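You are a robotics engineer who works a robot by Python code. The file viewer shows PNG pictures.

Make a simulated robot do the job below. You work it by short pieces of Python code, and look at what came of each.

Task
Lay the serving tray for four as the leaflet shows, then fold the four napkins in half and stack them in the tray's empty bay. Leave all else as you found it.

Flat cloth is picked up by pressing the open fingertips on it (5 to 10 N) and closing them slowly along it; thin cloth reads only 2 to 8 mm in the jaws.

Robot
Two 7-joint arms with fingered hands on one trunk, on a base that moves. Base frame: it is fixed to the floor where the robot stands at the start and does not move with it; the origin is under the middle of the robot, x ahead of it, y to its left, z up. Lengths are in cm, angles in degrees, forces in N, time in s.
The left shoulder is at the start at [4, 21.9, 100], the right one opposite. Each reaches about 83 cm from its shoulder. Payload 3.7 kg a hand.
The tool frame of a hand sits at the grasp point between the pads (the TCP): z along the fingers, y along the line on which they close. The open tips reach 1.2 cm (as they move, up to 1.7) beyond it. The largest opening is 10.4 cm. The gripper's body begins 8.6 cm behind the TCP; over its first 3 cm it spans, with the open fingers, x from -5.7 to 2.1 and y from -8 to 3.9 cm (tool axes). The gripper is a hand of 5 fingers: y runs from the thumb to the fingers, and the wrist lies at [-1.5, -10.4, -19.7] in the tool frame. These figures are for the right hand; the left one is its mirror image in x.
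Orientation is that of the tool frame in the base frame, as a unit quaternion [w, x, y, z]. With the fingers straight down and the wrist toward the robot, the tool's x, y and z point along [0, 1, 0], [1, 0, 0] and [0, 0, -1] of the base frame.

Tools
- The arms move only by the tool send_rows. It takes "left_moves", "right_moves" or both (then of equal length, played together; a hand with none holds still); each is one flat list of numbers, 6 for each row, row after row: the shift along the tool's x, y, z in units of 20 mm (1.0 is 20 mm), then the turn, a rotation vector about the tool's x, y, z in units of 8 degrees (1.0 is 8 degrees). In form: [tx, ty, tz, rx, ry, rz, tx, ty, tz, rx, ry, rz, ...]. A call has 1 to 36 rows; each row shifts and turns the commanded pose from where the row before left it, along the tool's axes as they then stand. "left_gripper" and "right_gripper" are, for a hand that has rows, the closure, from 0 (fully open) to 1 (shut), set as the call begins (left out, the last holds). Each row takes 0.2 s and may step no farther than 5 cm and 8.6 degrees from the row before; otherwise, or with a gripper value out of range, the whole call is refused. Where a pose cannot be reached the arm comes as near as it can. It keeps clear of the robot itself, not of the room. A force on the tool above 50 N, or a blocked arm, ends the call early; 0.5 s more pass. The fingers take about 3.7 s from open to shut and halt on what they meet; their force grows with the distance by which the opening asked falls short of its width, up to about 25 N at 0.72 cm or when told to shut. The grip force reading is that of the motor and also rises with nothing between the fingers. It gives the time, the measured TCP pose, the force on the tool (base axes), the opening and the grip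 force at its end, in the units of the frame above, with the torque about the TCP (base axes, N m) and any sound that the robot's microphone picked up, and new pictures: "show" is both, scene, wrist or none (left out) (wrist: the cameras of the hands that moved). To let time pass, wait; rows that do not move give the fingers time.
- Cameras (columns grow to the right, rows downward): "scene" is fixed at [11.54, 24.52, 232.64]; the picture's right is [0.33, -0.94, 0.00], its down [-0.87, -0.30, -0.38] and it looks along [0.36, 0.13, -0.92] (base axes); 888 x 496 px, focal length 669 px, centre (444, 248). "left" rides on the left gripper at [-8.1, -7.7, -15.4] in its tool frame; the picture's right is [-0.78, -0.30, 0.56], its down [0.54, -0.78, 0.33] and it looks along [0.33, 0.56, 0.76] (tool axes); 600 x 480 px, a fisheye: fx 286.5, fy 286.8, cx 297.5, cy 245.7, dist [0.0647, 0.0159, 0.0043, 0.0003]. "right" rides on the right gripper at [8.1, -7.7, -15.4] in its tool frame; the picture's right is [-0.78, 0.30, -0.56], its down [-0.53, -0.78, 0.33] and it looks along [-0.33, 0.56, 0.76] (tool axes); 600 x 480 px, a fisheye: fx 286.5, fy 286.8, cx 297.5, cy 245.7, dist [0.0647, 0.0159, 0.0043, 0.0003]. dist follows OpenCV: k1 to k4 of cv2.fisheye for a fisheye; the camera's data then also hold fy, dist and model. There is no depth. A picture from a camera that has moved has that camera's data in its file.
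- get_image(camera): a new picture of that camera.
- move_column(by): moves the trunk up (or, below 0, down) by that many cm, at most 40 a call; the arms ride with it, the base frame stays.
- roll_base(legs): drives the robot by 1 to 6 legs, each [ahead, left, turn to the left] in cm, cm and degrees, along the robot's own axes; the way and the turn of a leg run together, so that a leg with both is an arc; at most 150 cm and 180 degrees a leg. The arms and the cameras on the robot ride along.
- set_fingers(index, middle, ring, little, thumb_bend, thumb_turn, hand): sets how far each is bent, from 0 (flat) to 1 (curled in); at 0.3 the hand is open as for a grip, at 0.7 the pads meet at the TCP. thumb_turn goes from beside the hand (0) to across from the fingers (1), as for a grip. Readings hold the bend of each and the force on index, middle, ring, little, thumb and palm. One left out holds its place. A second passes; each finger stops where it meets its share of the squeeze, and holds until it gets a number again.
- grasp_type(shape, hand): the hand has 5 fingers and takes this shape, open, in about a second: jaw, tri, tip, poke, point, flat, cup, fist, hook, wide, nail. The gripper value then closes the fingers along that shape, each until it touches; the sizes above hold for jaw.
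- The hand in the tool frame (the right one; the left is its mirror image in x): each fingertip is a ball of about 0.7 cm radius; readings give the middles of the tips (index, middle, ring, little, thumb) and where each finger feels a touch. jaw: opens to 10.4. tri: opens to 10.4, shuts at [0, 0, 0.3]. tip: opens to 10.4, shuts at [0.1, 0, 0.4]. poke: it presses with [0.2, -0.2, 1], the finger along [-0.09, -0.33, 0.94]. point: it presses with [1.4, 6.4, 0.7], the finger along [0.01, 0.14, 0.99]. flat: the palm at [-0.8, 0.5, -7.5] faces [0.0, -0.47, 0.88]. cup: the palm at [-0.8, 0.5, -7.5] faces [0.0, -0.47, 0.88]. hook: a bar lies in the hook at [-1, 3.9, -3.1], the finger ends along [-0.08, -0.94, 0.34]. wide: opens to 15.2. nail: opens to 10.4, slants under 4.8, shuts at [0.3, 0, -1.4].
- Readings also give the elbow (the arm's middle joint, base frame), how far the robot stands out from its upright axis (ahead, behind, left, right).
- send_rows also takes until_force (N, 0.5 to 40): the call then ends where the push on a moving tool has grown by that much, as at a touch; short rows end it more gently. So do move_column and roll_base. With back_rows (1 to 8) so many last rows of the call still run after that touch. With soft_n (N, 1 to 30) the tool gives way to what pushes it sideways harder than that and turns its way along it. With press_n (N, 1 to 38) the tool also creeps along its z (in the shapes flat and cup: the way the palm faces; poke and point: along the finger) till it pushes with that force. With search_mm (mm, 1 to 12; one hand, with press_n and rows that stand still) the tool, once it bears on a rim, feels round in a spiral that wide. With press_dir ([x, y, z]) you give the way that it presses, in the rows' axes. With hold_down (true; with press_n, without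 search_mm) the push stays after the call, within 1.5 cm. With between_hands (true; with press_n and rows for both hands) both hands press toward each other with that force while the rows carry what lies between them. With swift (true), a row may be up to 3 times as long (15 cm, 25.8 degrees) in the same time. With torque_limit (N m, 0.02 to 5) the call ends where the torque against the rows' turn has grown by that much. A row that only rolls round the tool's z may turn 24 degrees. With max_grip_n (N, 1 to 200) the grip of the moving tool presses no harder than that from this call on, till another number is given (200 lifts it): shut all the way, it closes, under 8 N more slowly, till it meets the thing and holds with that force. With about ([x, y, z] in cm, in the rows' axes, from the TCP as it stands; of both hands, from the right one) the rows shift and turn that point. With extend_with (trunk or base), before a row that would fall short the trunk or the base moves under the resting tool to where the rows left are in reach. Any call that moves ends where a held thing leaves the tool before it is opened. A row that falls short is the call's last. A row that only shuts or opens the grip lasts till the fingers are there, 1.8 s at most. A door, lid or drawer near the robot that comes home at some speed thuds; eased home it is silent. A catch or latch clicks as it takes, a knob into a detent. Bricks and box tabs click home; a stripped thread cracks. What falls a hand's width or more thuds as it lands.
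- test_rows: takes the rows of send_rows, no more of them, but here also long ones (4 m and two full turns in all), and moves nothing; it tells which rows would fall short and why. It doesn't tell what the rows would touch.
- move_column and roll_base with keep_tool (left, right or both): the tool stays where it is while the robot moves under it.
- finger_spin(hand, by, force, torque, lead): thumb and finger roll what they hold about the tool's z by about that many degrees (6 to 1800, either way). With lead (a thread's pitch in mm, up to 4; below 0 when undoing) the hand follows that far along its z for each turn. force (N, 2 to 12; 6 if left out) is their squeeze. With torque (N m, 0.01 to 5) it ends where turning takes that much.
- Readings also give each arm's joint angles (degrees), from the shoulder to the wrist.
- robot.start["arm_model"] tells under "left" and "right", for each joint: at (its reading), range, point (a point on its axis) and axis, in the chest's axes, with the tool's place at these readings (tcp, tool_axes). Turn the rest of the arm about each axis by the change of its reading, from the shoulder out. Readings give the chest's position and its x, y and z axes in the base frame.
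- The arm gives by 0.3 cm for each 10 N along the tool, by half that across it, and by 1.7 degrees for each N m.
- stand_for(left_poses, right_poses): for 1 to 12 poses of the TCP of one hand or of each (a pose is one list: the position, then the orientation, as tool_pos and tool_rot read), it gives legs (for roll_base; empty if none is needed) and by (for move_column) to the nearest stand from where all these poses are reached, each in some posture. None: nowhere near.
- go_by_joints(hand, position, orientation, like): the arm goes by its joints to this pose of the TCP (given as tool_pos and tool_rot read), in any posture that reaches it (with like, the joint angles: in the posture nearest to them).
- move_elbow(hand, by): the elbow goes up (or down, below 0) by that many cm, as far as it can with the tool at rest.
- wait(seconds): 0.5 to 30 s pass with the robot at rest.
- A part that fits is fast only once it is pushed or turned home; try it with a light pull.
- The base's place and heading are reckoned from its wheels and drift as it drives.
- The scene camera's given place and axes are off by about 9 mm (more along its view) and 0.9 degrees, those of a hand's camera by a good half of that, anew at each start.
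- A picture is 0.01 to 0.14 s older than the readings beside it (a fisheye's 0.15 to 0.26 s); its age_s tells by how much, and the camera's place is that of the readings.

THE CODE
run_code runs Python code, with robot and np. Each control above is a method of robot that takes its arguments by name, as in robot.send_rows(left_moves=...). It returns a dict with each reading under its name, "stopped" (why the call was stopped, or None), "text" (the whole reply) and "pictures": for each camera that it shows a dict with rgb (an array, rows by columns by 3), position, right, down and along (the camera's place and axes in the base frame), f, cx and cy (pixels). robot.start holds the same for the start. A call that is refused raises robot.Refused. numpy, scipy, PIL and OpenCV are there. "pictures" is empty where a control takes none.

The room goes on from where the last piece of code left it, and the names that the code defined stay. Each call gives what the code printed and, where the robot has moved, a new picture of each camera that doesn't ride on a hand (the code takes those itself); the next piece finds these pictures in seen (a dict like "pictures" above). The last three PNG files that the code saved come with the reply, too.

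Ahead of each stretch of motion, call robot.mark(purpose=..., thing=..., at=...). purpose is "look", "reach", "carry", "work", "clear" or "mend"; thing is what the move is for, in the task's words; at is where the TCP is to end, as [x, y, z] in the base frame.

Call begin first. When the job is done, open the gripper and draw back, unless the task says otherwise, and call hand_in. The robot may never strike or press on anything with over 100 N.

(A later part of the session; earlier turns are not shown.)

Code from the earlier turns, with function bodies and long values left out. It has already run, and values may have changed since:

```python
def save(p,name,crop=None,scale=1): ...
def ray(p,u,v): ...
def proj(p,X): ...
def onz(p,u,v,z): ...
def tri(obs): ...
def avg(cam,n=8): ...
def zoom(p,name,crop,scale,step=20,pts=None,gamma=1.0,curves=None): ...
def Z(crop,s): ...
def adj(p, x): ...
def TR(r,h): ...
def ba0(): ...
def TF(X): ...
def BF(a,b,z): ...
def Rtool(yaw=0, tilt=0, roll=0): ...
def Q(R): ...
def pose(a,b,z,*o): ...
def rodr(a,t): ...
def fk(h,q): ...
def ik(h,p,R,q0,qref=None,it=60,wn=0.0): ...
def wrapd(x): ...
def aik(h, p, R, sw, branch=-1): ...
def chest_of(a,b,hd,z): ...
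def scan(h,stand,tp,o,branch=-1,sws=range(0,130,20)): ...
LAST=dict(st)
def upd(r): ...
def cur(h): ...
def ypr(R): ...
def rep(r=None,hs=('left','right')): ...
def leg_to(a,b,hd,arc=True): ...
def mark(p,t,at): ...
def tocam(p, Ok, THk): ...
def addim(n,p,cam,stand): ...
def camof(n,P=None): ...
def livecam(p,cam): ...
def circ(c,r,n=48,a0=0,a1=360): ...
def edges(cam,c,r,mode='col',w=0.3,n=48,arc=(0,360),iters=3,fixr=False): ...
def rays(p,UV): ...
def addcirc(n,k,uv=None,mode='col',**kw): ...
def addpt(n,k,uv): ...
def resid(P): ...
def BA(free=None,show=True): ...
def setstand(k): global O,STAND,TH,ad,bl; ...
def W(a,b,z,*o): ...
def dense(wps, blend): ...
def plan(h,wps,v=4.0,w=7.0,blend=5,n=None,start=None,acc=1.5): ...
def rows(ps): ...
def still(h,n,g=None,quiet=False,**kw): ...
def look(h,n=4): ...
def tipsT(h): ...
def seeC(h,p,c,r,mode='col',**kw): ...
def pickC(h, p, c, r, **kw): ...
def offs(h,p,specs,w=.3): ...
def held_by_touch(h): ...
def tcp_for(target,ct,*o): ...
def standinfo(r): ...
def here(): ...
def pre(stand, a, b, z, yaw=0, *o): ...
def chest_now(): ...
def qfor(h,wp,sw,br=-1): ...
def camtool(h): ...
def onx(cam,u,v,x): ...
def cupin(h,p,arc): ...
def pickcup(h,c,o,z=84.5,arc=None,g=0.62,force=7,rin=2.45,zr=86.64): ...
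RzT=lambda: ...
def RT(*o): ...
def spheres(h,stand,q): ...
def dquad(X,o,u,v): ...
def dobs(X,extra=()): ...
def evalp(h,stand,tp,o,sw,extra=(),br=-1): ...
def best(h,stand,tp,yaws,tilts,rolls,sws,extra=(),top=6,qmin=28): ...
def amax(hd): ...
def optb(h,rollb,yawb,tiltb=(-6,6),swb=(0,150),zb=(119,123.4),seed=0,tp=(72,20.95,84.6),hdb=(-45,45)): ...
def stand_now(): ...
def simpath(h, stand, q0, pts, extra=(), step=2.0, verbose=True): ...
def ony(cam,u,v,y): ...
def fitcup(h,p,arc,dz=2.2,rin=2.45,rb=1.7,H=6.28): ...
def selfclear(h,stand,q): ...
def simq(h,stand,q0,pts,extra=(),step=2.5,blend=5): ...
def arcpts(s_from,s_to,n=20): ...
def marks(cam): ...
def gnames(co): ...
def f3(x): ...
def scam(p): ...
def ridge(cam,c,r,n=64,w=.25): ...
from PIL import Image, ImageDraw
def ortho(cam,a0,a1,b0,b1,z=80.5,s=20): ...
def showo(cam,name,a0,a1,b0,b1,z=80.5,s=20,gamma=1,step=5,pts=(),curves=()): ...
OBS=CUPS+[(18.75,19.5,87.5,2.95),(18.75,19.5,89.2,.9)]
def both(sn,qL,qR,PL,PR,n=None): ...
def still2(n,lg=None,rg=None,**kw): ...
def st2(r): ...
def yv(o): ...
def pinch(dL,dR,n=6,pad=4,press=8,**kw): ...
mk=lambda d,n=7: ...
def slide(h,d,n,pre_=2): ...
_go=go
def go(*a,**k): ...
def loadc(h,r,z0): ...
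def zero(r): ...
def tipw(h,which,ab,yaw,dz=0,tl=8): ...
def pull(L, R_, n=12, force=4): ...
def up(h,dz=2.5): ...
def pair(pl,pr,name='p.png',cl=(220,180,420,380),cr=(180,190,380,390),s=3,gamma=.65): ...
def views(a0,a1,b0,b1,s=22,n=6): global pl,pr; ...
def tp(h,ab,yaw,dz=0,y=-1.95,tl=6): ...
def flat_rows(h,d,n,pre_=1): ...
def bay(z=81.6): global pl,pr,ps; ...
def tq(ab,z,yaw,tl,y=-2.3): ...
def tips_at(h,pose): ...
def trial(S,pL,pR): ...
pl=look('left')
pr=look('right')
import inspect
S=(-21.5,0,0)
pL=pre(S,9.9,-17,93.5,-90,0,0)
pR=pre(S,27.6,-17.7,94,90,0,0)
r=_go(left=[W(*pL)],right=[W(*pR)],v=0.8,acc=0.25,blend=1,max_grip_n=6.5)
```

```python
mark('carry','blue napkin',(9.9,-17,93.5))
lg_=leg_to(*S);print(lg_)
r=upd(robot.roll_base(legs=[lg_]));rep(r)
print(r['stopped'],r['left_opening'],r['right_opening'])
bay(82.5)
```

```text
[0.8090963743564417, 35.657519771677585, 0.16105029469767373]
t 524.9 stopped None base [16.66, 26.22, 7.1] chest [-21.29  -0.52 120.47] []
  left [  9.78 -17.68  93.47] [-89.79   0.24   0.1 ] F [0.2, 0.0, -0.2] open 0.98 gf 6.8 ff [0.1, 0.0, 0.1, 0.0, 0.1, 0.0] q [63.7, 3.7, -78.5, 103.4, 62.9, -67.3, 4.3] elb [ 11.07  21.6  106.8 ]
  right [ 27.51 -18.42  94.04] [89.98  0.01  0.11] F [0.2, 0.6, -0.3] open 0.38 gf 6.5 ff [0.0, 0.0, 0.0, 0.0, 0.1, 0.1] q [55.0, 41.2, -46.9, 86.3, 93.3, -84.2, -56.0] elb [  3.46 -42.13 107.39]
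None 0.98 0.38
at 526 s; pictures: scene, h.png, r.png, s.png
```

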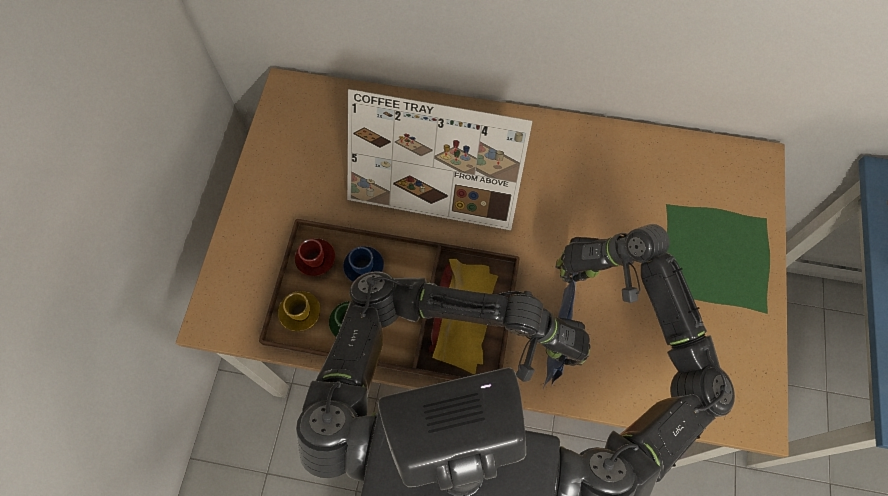

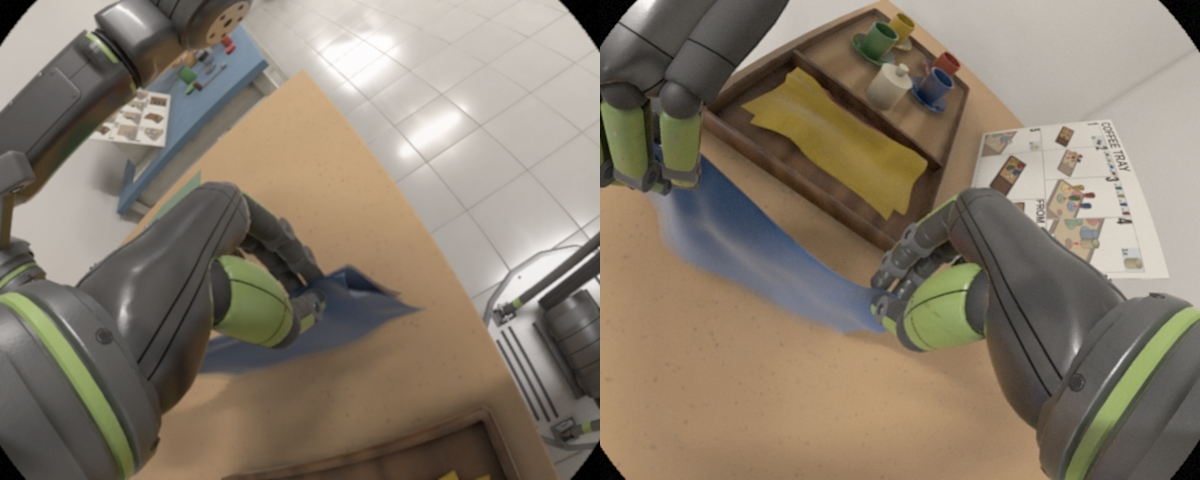

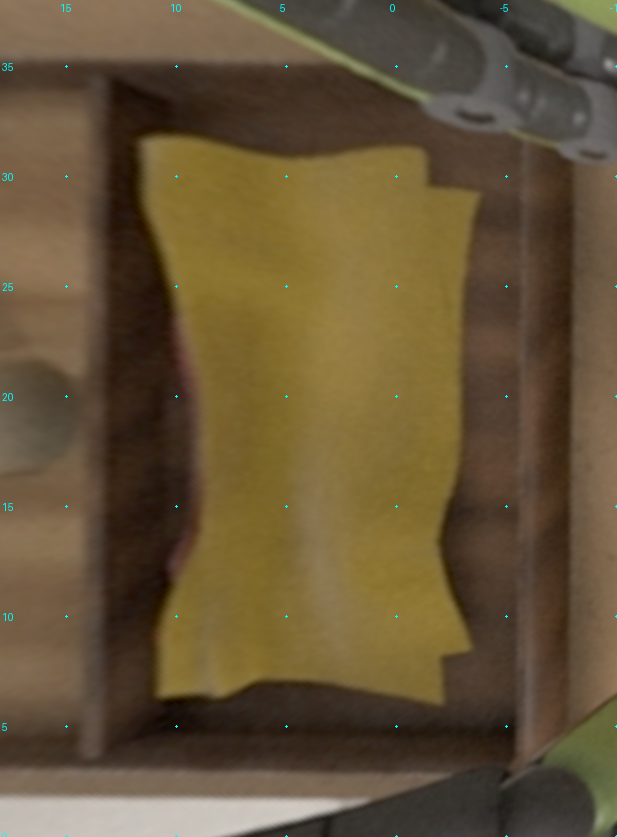

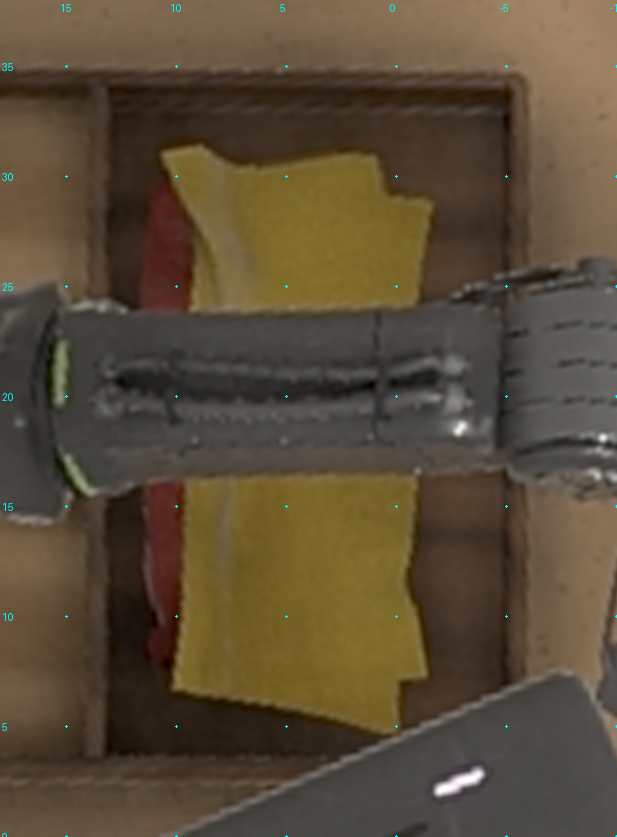

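```python
PL_=[(9.9,-12.5,89.4,-90,2,0),(9.9,-3,89.2,-90,5,0),(9.9,2.8,88.0,-90,10,0),(9.9,7.3,85.7,-90,14,0),(10.2,9.3,84.7,-90,15,0)]
PR_=[(27.6,-13.2,89.6,90,-2,0),(27.6,-3.7,89.4,90,-6,0),(27.6,2.3,88.2,90,-13,0),(27.6,6.8,85.8,90,-20,0),(27.9,9.0,84.6,90,-22,0)]
go(left=[W(*p) for p in PL_],right=[W(*p) for p in PR_],v=1.6,acc=.5,blend=3,dry=True)
mark('carry','blue napkin',PL_[-1][:3])
r=go(left=[W(*p) for p in PL_],right=[W(*p) for p in PR_],v=1.6,acc=.5,blend=3,max_grip_n=6.5)
bay(82.8)
```

```text
22 every row is in reach
t 532.2 stopped None base [16.66, 26.22, 7.1] chest [-21.32  -0.18 120.43] []
  left [10.23  9.32 84.73] [-89.93  14.97  -0.17] F [-0.1, -0.4, -0.2] open 0.53 gf 6.1 ff [0.0, 0.0, 0.2, 0.1, 0.1, 0.1] q [41.3, 58.9, -71.5, 117.9, 97.8, -40.2, -54.2] elb [ -5.19  47.73 107.4 ]
  right [27.95  9.01 84.49] [ 89.88 -21.94   0.  ] F [0.2, 0.5, -0.4] open 0.38 gf 6.5 ff [0.0, 0.0, 0.0, 0.0, 0.0, 0.1] q [68.7, -6.3, -79.5, 51.8, 73.9, -73.9, -34.5] elb [ 11.64 -16.86 109.39]
at 532 s; pictures: scene, h.png, r.png, s.png
```

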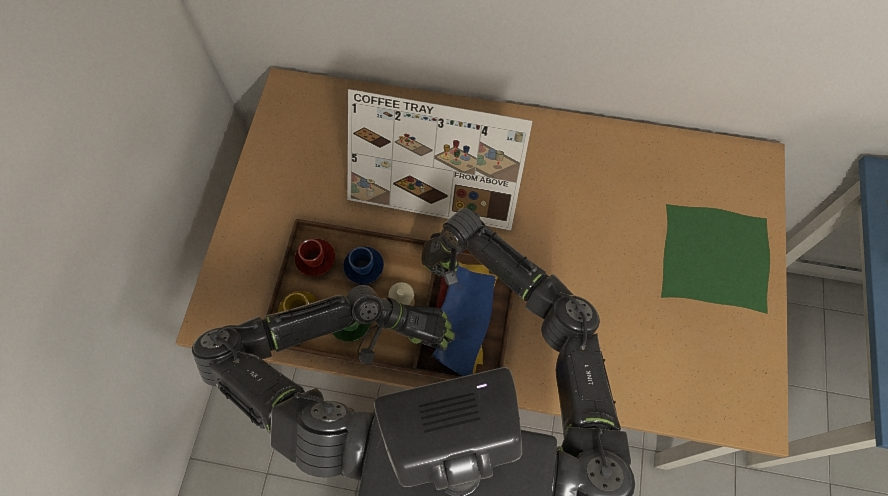

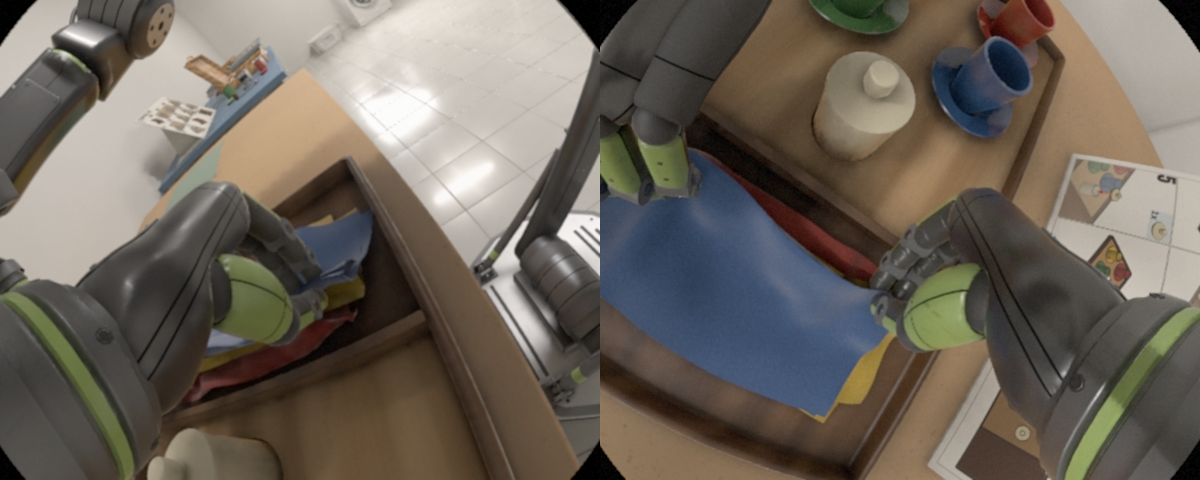

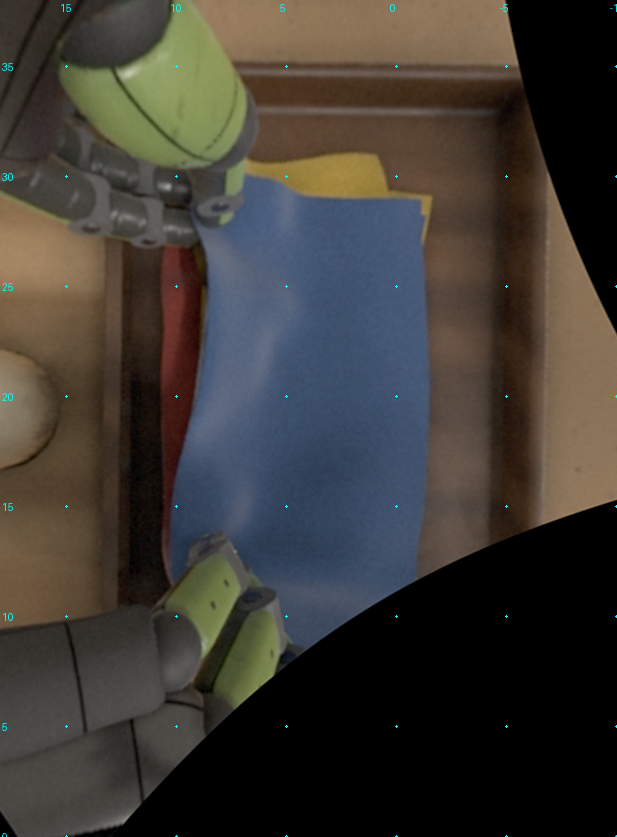

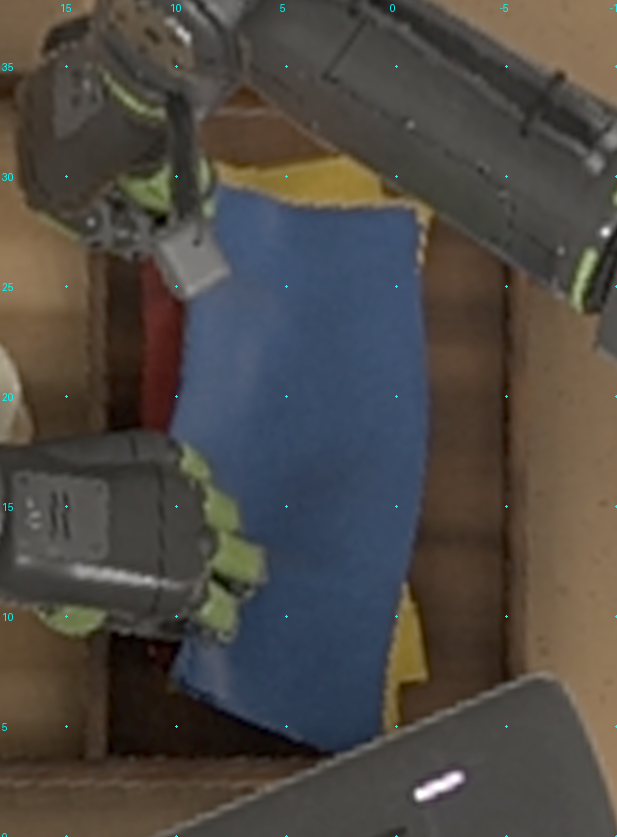

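```python
pair(pl,pr,'p.png',cl=(270,140,420,330),cr=(150,260,300,450),s=4)
showo(livecam(pl,'L'),'l.png',0,20,-8,16,z=82.3,s=36,gamma=.7)
```

```text
at 532 s; pictures: p.png, l.png
```

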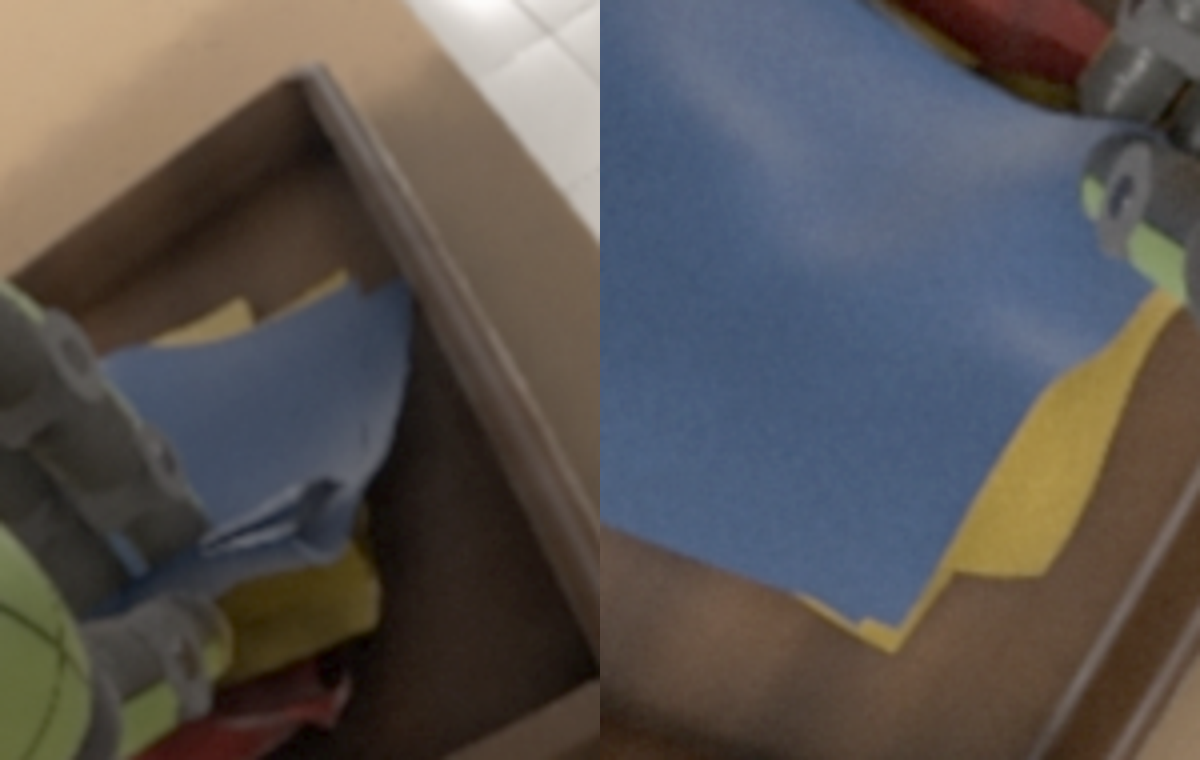

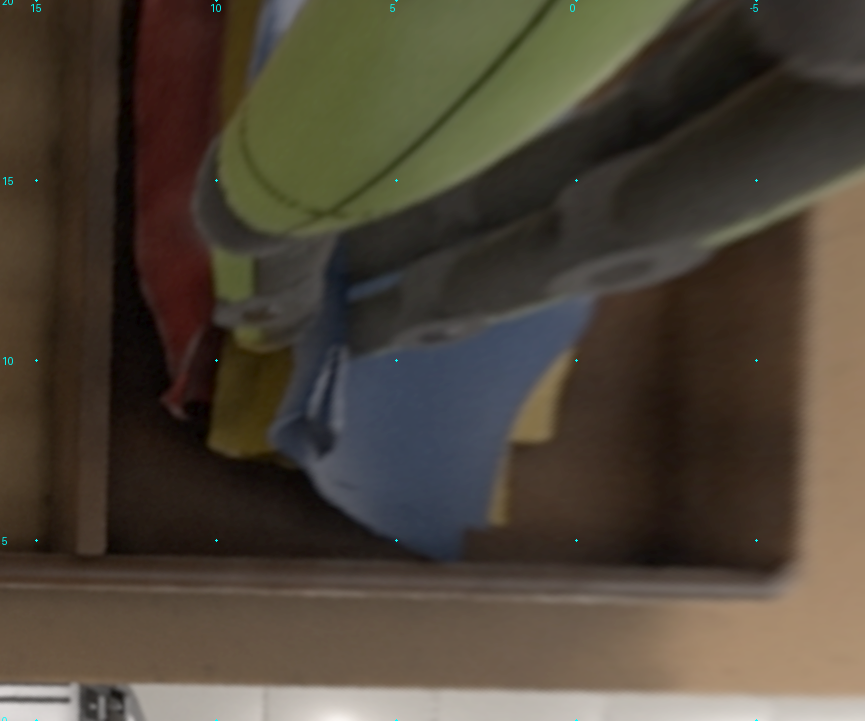

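```python
mark('carry','blue napkin',(11.8,9.5,84.4))
r=go(left=[W(11.8,9.5,84.4,-90,15,0)],right=[W(29.5,9.2,84.3,90,-22,0)],v=0.6,acc=.3,blend=1,max_grip_n=6.5)
bay(82.8)
pair(pl,pr,'h.png',cl=(270,140,420,330),cr=(150,260,300,450),s=4)
```

```text
t 533.7 stopped None base [16.66, 26.22, 7.1] chest [-21.32  -0.18 120.5 ] []
  left [11.76  9.46 84.36] [-90.01  15.12   0.41] F [0.0, -0.8, -0.4] open 0.53 gf 6.4 ff [0.0, 0.1, 0.0, 0.0, 0.0, 0.0] q [41.7, 57.4, -70.7, 114.5, 99.8, -41.4, -57.0] elb [ -4.56  47.24 107.  ]
  right [29.49  9.18 84.28] [ 89.76 -21.95  -0.02] F [0.1, 0.4, -0.3] open 0.38 gf 6.9 ff [0.0, 0.0, 0.0, 0.0, 0.0, 0.0] q [70.7, -9.2, -82.2, 43.9, 78.3, -71.7, -38.9] elb [ 11.78 -15.27 110.6 ]
at 534 s; pictures: scene, r.png, s.png, h.png
```

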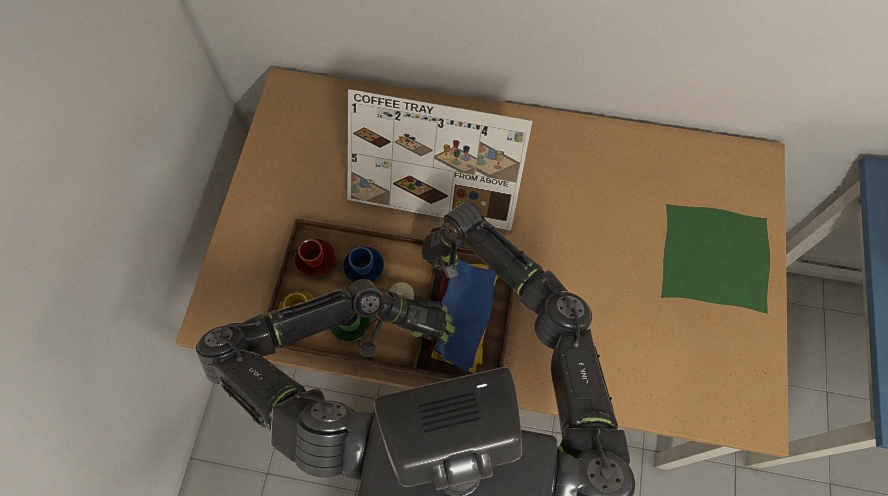

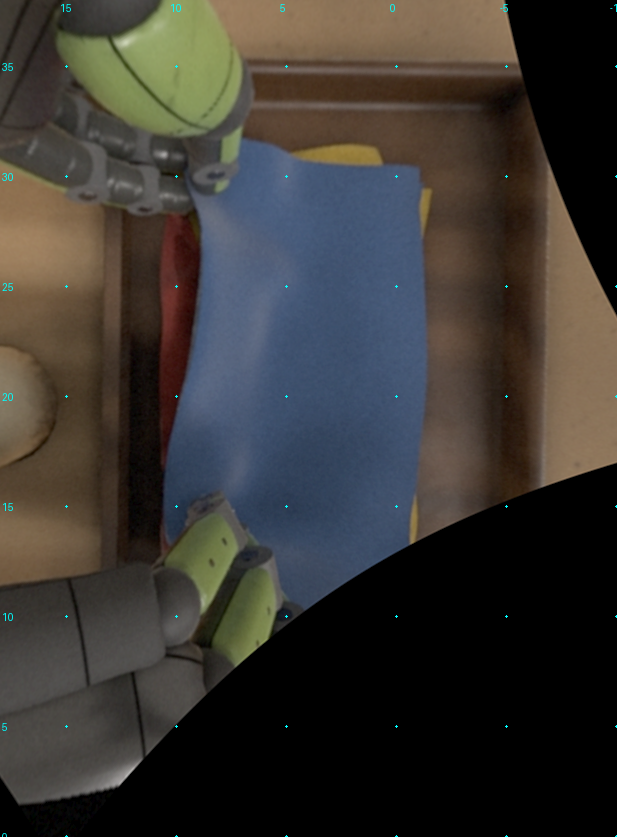

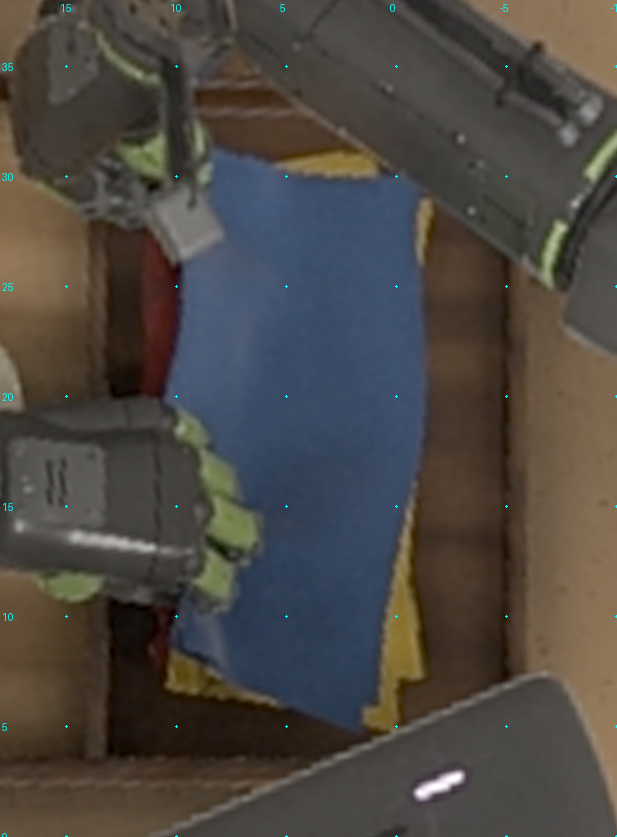

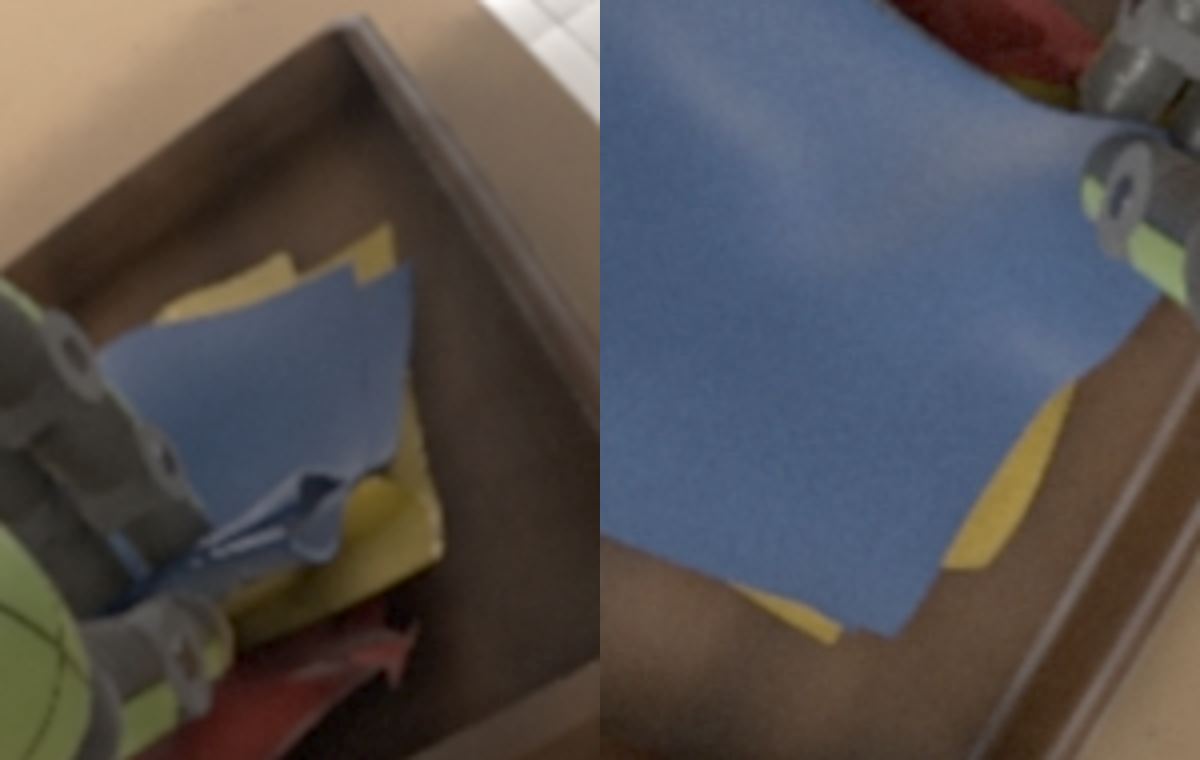

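```python
mark('clear','blue napkin',(11.8,10.5,92))
r=upd(robot.send_rows(left_moves=[0.]*24,right_moves=[0.]*24,left_gripper=.72,right_gripper=.72))
print(r['stopped'],r['left_opening'],r['right_opening'])
r=_go(left=[W(11.8,10.2,86.5,-90,12,0),W(11.8,10.2,91.5,-90,6,0)],right=[W(29.5,9.8,86.5,90,-19,0),W(29.3,9.3,91.5,90,-13,0)],v=1.4,acc=.4,blend=1.5)
bay(83)
```

```text
None 2.76 2.97
t 537.3 stopped None base [16.66, 26.22, 7.1] chest [-21.28  -0.21 120.45] []
  left [11.82 10.16 91.57] [-90.11   6.3   -0.28] F [-0.1, -0.2, -0.3] open 2.76 gf 0.0 ff [0.0, 0.0, 0.0, 0.0, 0.1, 0.0] q [55.6, 58.5, -71.2, 123.7, 93.2, -53.1, -35.8] elb [ -2.21  47.53 110.8 ]
  right [29.33  9.26 91.51] [ 90.39 -13.35   0.1 ] F [0.2, 0.6, -0.5] open 2.97 gf 0.1 ff [0.0, 0.1, 0.0, 0.0, 0.1, 0.0] q [77.4, -0.2, -82.3, 58.6, 88.5, -70.2, -34.9] elb [ 13.32 -20.21 113.91]
at 537 s; pictures: scene, h.png, r.png, s.png
```

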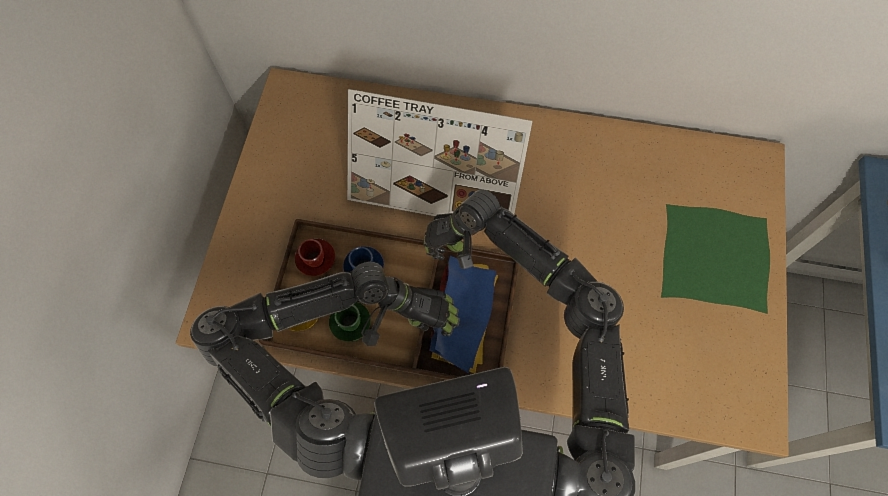

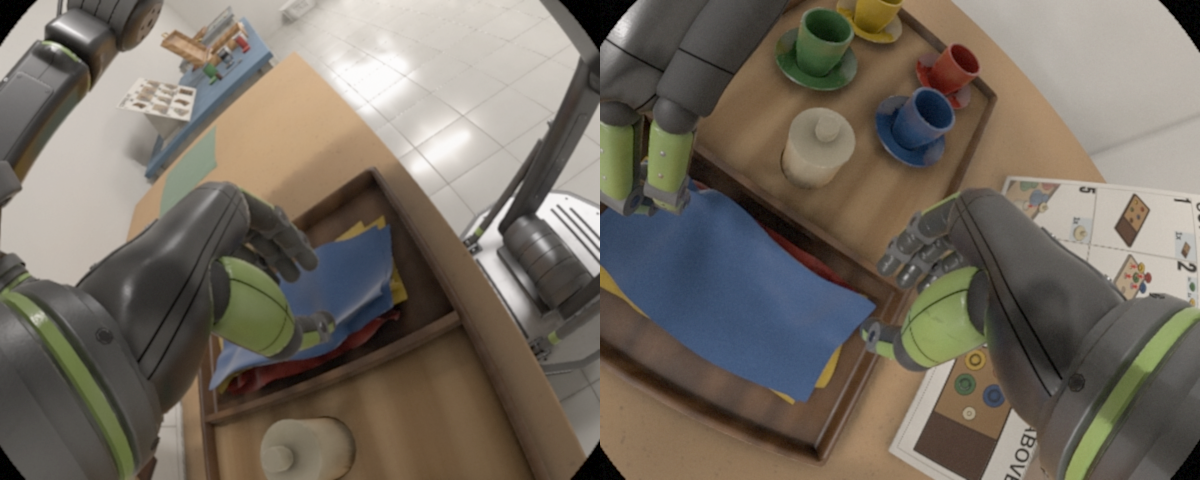

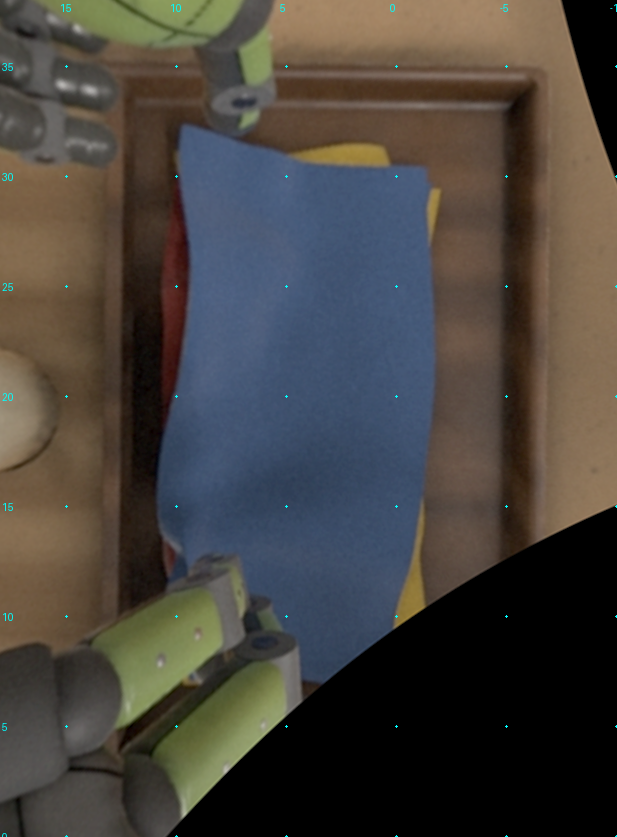

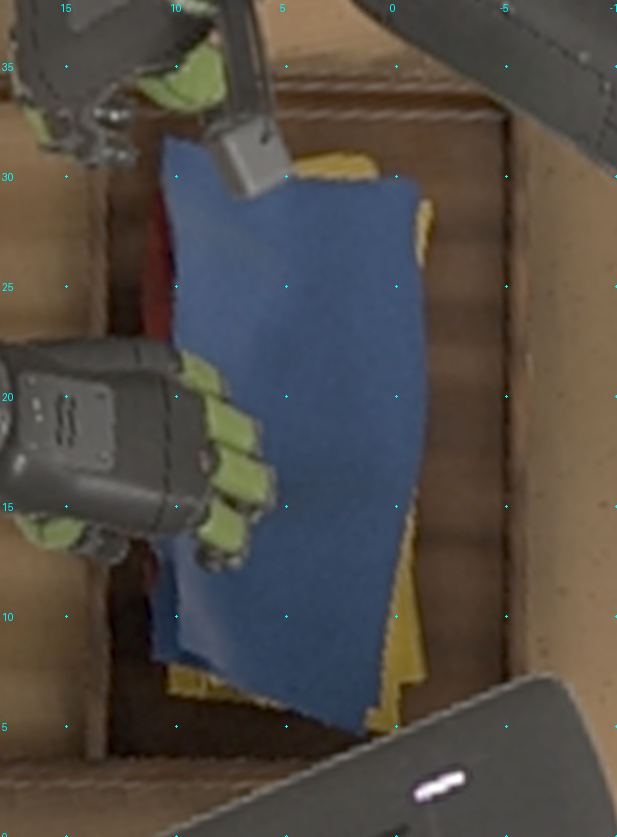

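```python
print(OBS)
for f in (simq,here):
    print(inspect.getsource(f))
print(robot.start['text'][:1500])
Image.fromarray((255*(np.asarray(pl['rgb'])/255.)**.7).astype(np.uint8)).resize((1200,960),Image.LANCZOS).save('l.png')
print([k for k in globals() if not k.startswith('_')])
```

```text
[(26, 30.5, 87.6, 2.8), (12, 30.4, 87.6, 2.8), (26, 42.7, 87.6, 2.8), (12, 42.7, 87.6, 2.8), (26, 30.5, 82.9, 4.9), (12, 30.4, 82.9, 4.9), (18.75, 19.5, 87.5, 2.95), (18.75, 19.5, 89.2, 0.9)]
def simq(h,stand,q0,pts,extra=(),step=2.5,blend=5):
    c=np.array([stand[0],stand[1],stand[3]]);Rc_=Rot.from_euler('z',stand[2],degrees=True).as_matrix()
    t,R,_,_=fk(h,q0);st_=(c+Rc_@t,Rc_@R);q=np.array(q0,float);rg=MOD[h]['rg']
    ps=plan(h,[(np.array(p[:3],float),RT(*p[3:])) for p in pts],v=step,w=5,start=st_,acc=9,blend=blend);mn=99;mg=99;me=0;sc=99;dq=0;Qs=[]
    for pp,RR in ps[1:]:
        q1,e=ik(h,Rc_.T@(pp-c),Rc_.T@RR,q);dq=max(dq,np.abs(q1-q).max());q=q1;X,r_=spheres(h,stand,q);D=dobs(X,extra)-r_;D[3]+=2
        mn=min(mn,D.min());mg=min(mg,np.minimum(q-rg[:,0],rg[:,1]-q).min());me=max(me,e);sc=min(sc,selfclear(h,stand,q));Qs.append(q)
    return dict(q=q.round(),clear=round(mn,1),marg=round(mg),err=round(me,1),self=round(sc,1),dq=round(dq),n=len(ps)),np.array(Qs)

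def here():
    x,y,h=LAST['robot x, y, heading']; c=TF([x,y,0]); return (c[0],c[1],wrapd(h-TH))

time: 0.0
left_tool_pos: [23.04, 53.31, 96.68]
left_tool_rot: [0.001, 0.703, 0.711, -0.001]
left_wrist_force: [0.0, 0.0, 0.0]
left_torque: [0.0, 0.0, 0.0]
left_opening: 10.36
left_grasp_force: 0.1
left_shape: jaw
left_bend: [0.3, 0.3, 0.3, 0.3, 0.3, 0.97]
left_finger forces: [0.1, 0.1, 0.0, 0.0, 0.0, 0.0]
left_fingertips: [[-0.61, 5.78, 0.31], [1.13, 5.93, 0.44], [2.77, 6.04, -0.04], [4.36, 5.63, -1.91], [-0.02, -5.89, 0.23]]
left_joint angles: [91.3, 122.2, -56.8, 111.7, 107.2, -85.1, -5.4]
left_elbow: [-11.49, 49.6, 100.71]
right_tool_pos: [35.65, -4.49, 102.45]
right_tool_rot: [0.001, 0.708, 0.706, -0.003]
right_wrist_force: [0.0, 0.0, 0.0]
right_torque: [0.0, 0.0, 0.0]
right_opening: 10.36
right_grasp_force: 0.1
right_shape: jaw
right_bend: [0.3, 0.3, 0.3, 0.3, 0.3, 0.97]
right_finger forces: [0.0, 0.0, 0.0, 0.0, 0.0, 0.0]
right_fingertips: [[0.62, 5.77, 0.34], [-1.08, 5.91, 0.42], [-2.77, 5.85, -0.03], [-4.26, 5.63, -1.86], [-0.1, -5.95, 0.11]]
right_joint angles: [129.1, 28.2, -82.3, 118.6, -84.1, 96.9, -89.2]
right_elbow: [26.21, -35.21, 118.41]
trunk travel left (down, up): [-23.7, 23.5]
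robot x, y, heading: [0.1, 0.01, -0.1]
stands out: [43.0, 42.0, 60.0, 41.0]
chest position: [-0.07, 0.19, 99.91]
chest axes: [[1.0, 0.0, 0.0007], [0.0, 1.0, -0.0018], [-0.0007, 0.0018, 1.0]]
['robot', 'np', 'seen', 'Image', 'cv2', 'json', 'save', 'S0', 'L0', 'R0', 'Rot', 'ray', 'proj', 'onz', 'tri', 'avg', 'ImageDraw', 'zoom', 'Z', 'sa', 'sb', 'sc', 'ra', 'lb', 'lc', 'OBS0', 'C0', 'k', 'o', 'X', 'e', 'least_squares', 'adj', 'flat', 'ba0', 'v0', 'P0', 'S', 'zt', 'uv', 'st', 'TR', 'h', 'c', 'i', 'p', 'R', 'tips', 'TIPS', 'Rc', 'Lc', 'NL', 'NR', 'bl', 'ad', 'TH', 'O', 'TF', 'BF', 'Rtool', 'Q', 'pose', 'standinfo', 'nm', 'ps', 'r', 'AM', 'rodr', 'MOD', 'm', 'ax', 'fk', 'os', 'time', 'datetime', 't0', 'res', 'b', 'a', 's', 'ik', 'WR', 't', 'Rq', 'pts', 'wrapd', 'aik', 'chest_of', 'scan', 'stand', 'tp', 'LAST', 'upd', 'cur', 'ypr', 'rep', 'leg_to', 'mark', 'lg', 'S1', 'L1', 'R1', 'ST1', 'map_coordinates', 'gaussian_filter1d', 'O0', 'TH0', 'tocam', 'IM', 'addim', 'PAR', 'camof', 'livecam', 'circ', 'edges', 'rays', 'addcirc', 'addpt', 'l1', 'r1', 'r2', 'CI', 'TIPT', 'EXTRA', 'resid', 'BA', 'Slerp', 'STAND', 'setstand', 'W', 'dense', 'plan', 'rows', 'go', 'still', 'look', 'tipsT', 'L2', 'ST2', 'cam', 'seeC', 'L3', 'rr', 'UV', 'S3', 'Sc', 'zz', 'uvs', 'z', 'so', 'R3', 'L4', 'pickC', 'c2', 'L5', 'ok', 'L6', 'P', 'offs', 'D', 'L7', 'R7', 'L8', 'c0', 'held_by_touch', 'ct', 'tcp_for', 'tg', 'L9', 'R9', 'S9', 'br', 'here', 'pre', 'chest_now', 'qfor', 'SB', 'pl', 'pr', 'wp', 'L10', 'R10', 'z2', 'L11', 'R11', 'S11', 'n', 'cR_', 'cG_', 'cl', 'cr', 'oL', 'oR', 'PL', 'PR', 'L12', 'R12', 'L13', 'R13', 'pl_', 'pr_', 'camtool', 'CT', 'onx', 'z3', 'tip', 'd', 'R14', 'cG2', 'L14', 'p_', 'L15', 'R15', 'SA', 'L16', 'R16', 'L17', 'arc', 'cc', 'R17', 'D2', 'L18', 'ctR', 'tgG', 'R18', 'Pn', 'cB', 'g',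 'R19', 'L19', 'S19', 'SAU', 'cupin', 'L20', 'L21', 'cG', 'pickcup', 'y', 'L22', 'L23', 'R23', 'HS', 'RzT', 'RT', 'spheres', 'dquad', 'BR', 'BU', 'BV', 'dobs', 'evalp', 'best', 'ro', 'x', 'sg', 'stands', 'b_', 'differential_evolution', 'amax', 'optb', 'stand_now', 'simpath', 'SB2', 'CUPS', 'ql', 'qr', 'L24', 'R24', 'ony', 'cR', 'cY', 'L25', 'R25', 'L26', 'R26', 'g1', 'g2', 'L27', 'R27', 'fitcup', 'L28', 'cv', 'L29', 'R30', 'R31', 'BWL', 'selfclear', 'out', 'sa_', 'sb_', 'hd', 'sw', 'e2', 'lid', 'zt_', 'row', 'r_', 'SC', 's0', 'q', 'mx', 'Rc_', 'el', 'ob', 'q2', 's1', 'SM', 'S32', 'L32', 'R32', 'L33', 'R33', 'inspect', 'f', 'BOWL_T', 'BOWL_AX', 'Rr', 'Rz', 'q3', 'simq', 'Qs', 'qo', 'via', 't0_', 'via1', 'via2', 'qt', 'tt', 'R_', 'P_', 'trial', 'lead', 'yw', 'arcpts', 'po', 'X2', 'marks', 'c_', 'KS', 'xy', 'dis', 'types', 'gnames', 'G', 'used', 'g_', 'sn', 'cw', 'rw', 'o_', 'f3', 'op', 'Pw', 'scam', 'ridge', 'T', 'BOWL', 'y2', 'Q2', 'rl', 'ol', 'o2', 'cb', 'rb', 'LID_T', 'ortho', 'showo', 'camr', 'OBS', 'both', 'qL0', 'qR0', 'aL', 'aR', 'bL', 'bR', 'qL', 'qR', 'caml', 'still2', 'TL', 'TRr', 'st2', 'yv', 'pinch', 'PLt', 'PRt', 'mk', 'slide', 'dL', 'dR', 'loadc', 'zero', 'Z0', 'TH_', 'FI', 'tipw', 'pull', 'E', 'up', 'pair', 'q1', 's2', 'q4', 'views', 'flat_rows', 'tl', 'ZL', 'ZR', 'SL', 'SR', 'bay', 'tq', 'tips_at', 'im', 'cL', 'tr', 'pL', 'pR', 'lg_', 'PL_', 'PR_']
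at 537 s; pictures: l.png
```

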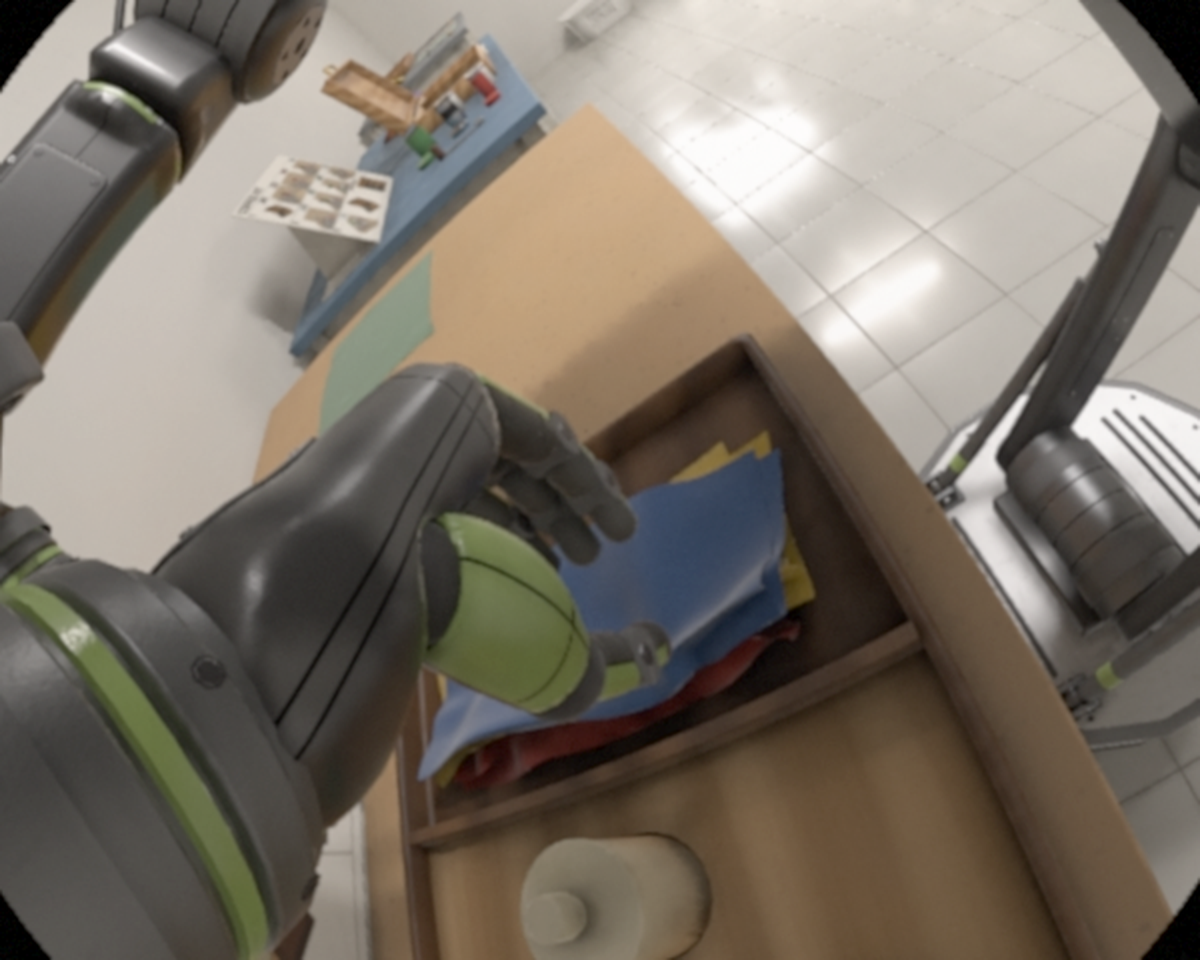

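```python
for k in ('SB','SA','SB2','SC','SM','STAND','SL','SR'): print(k,globals()[k] if not isinstance(globals()[k],dict) else 'dict')
qL=LAST['left_joint angles'];qR=LAST['right_joint angles']
print(stand_now())
for sn in [(-4,-30,0),(-6,-31,0),(-8,-32,0),(-8,-32,-8),(-10,-33,-8)]:
    print(sn,np.hypot(sn[0]-3,sn[1]+63))
    s4=(*sn,120.45)
    # poses relative to the robot stay as now during the drive, then go on
    both(s4,qL,qR,[(34.5,-52.3,88,-90,0,0),(34.5,-52.3,81.3,-90,0,0)],[(53,-53,88,90,0,0),(53,-53,81.3,90,0,0),(53,-53,94,90,0,0)])
```

```text
SB (3.5, 20, -3)
SA (-21, 21.2, -3.2, 122)
SB2 (4, 18.5, -1.5)
SC (0.7, 31.5, -30, 120.3)
SM (-21.8, 31.5, -30, 120.3)
STAND 7
SL [(9.9, -12.5, 88.9, -90, 2, 0), (9.9, -3, 88.6, -90, 5, 0), (9.9, 2.8, 87.3, -90, 10, 0), (9.9, 7.3, 84.8, -90, 14, 0)]
SR [(27.7, -13.2, 88.2, 90, -2, 0), (27.7, -3.7, 88.0, 90, -6, 0), (27.7, 2, 86.9, 90, -13, 0), (27.7, 6.0, 84.6, 90, -20, 0)]
(np.float64(-21.279206140057468), np.float64(-0.21259727321854474), np.float64(-0.26105029469766805), np.float64(120.45))
(-4, -30, 0) 33.734255586866
   L q[58, -7, -85, 68, 69, -51, -20] marg 16 err 0.0 self 10.8 dq 6 
   R q[73, 36, -68, 55, 108, -82, -77] marg 27 err 0.0 self 18.9 dq 5 arms 7.4
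(-6, -31, 0) 33.24154027718932
   L q[59, -7, -84, 65, 72, -51, -25] marg 16 err 0.0 self 11.0 dq 6 
   R q[75, 31, -68, 46, 107, -83, -80] marg 27 err 0.0 self 18.8 dq 7 arms 7.5
(-8, -32, 0) 32.89376840679705
   L q[59, -6, -82, 61, 76, -51, -30] marg 17 err 0.0 self 11.2 dq 7 
   R q[77, 24, -68, 34, 107, -85, -84] marg 6 err 0.3 self 18.8 dq 19 arms 7.4
(-8, -32, -8) 32.89376840679705
   L q[59, 4, -82, 71, 72, -50, -21] marg 22 err 0.0 self 11.4 dq 6 
   R q[84, 1, -73, 2, 109, -89, -99] marg 0 err 3.3 self 18.2 dq 24 arms 7.7
(-10, -33, -8) 32.69556544854363
   L q[60, 5, -80, 68, 75, -50, -26] marg 23 err 0.0 self 11.6 dq 6 
   R q[84, 0, -74, 3, 111, -88, -98] marg 1 err 5.1 self 17.8 dq 20 arms 6.1
at 537 s; pictures: none, as the robot has not moved
```

```python
SG=(-4,-29.5,0)
pL=pre(SG,35.3,-52.3,89,-90,-.35,0); pR=pre(SG,53,-53,89,90,.5,0)
print(pL,pR)
mark('reach','green napkin',(35.3,-52.3,89))
r=go(left=[W(*pL)],right=[W(*pR)],lg=.45,rg=.45,v=3.2,acc=1.0)
lg_=leg_to(*SG);print(lg_)
r=upd(robot.roll_base(legs=[lg_]));rep(r)
views(26,62,-71,-35)
```

```text
(np.float64(17.050448669315582), np.float64(-23.261031472507515), 89, np.float64(-90.26105029469767), -0.35, 0) (np.float64(34.74707563391243), np.float64(-24.04166844056868), 89, np.float64(89.73894970530233), 0.5, 0)
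t 541.3 stopped None base [16.66, 26.22, 7.1] chest [-21.24  -0.59 120.5 ] []
  left [ 17.14 -23.2   88.77] [-90.25  -0.67   0.27] F [-0.1, 0.0, -0.1] open 5.67 gf 0.1 ff [0.0, 0.0, 0.0, 0.0, 0.1, 0.0] q [70.2, -6.7, -87.8, 74.6, 76.1, -53.2, -11.4] elb [ 11.81  15.78 109.97]
  right [ 34.65 -24.01  88.91] [89.63  0.58  0.08] F [0.3, 0.7, -0.5] open 5.49 gf 0.0 ff [0.1, 0.0, 0.1, 0.0, 0.0, 0.0] q [67.7, 37.1, -67.6, 54.6, 107.7, -78.2, -80.2] elb [  7.04 -39.97 111.2 ]
[18.211792181270976, -29.176402262399474, 0.26105029469766805]
t 544.2 stopped None base [38.57, -0.36, 7.4] chest [ -3.52 -30.   120.5 ] []
  left [ 34.85 -52.52  88.74] [-90.14  -0.79   0.16] F [0.2, -0.1, -0.1] open 5.67 gf 0.0 ff [0.1, 0.0, 0.0, 0.0, 0.0, 0.0] q [70.2, -6.7, -87.8, 74.6, 76.2, -53.2, -11.4] elb [ 29.51 -13.53 109.99]
  right [ 52.4  -53.28  88.89] [89.75  0.7   0.19] F [0.1, 0.7, -0.6] open 5.49 gf 0.1 ff [0.0, 0.0, 0.1, 0.0, 0.0, 0.1] q [67.7, 37.0, -67.6, 54.6, 107.7, -78.2, -80.2] elb [ 24.86 -69.29 111.2 ]
at 544 s; pictures: scene, l.png, r.png, h.png
```

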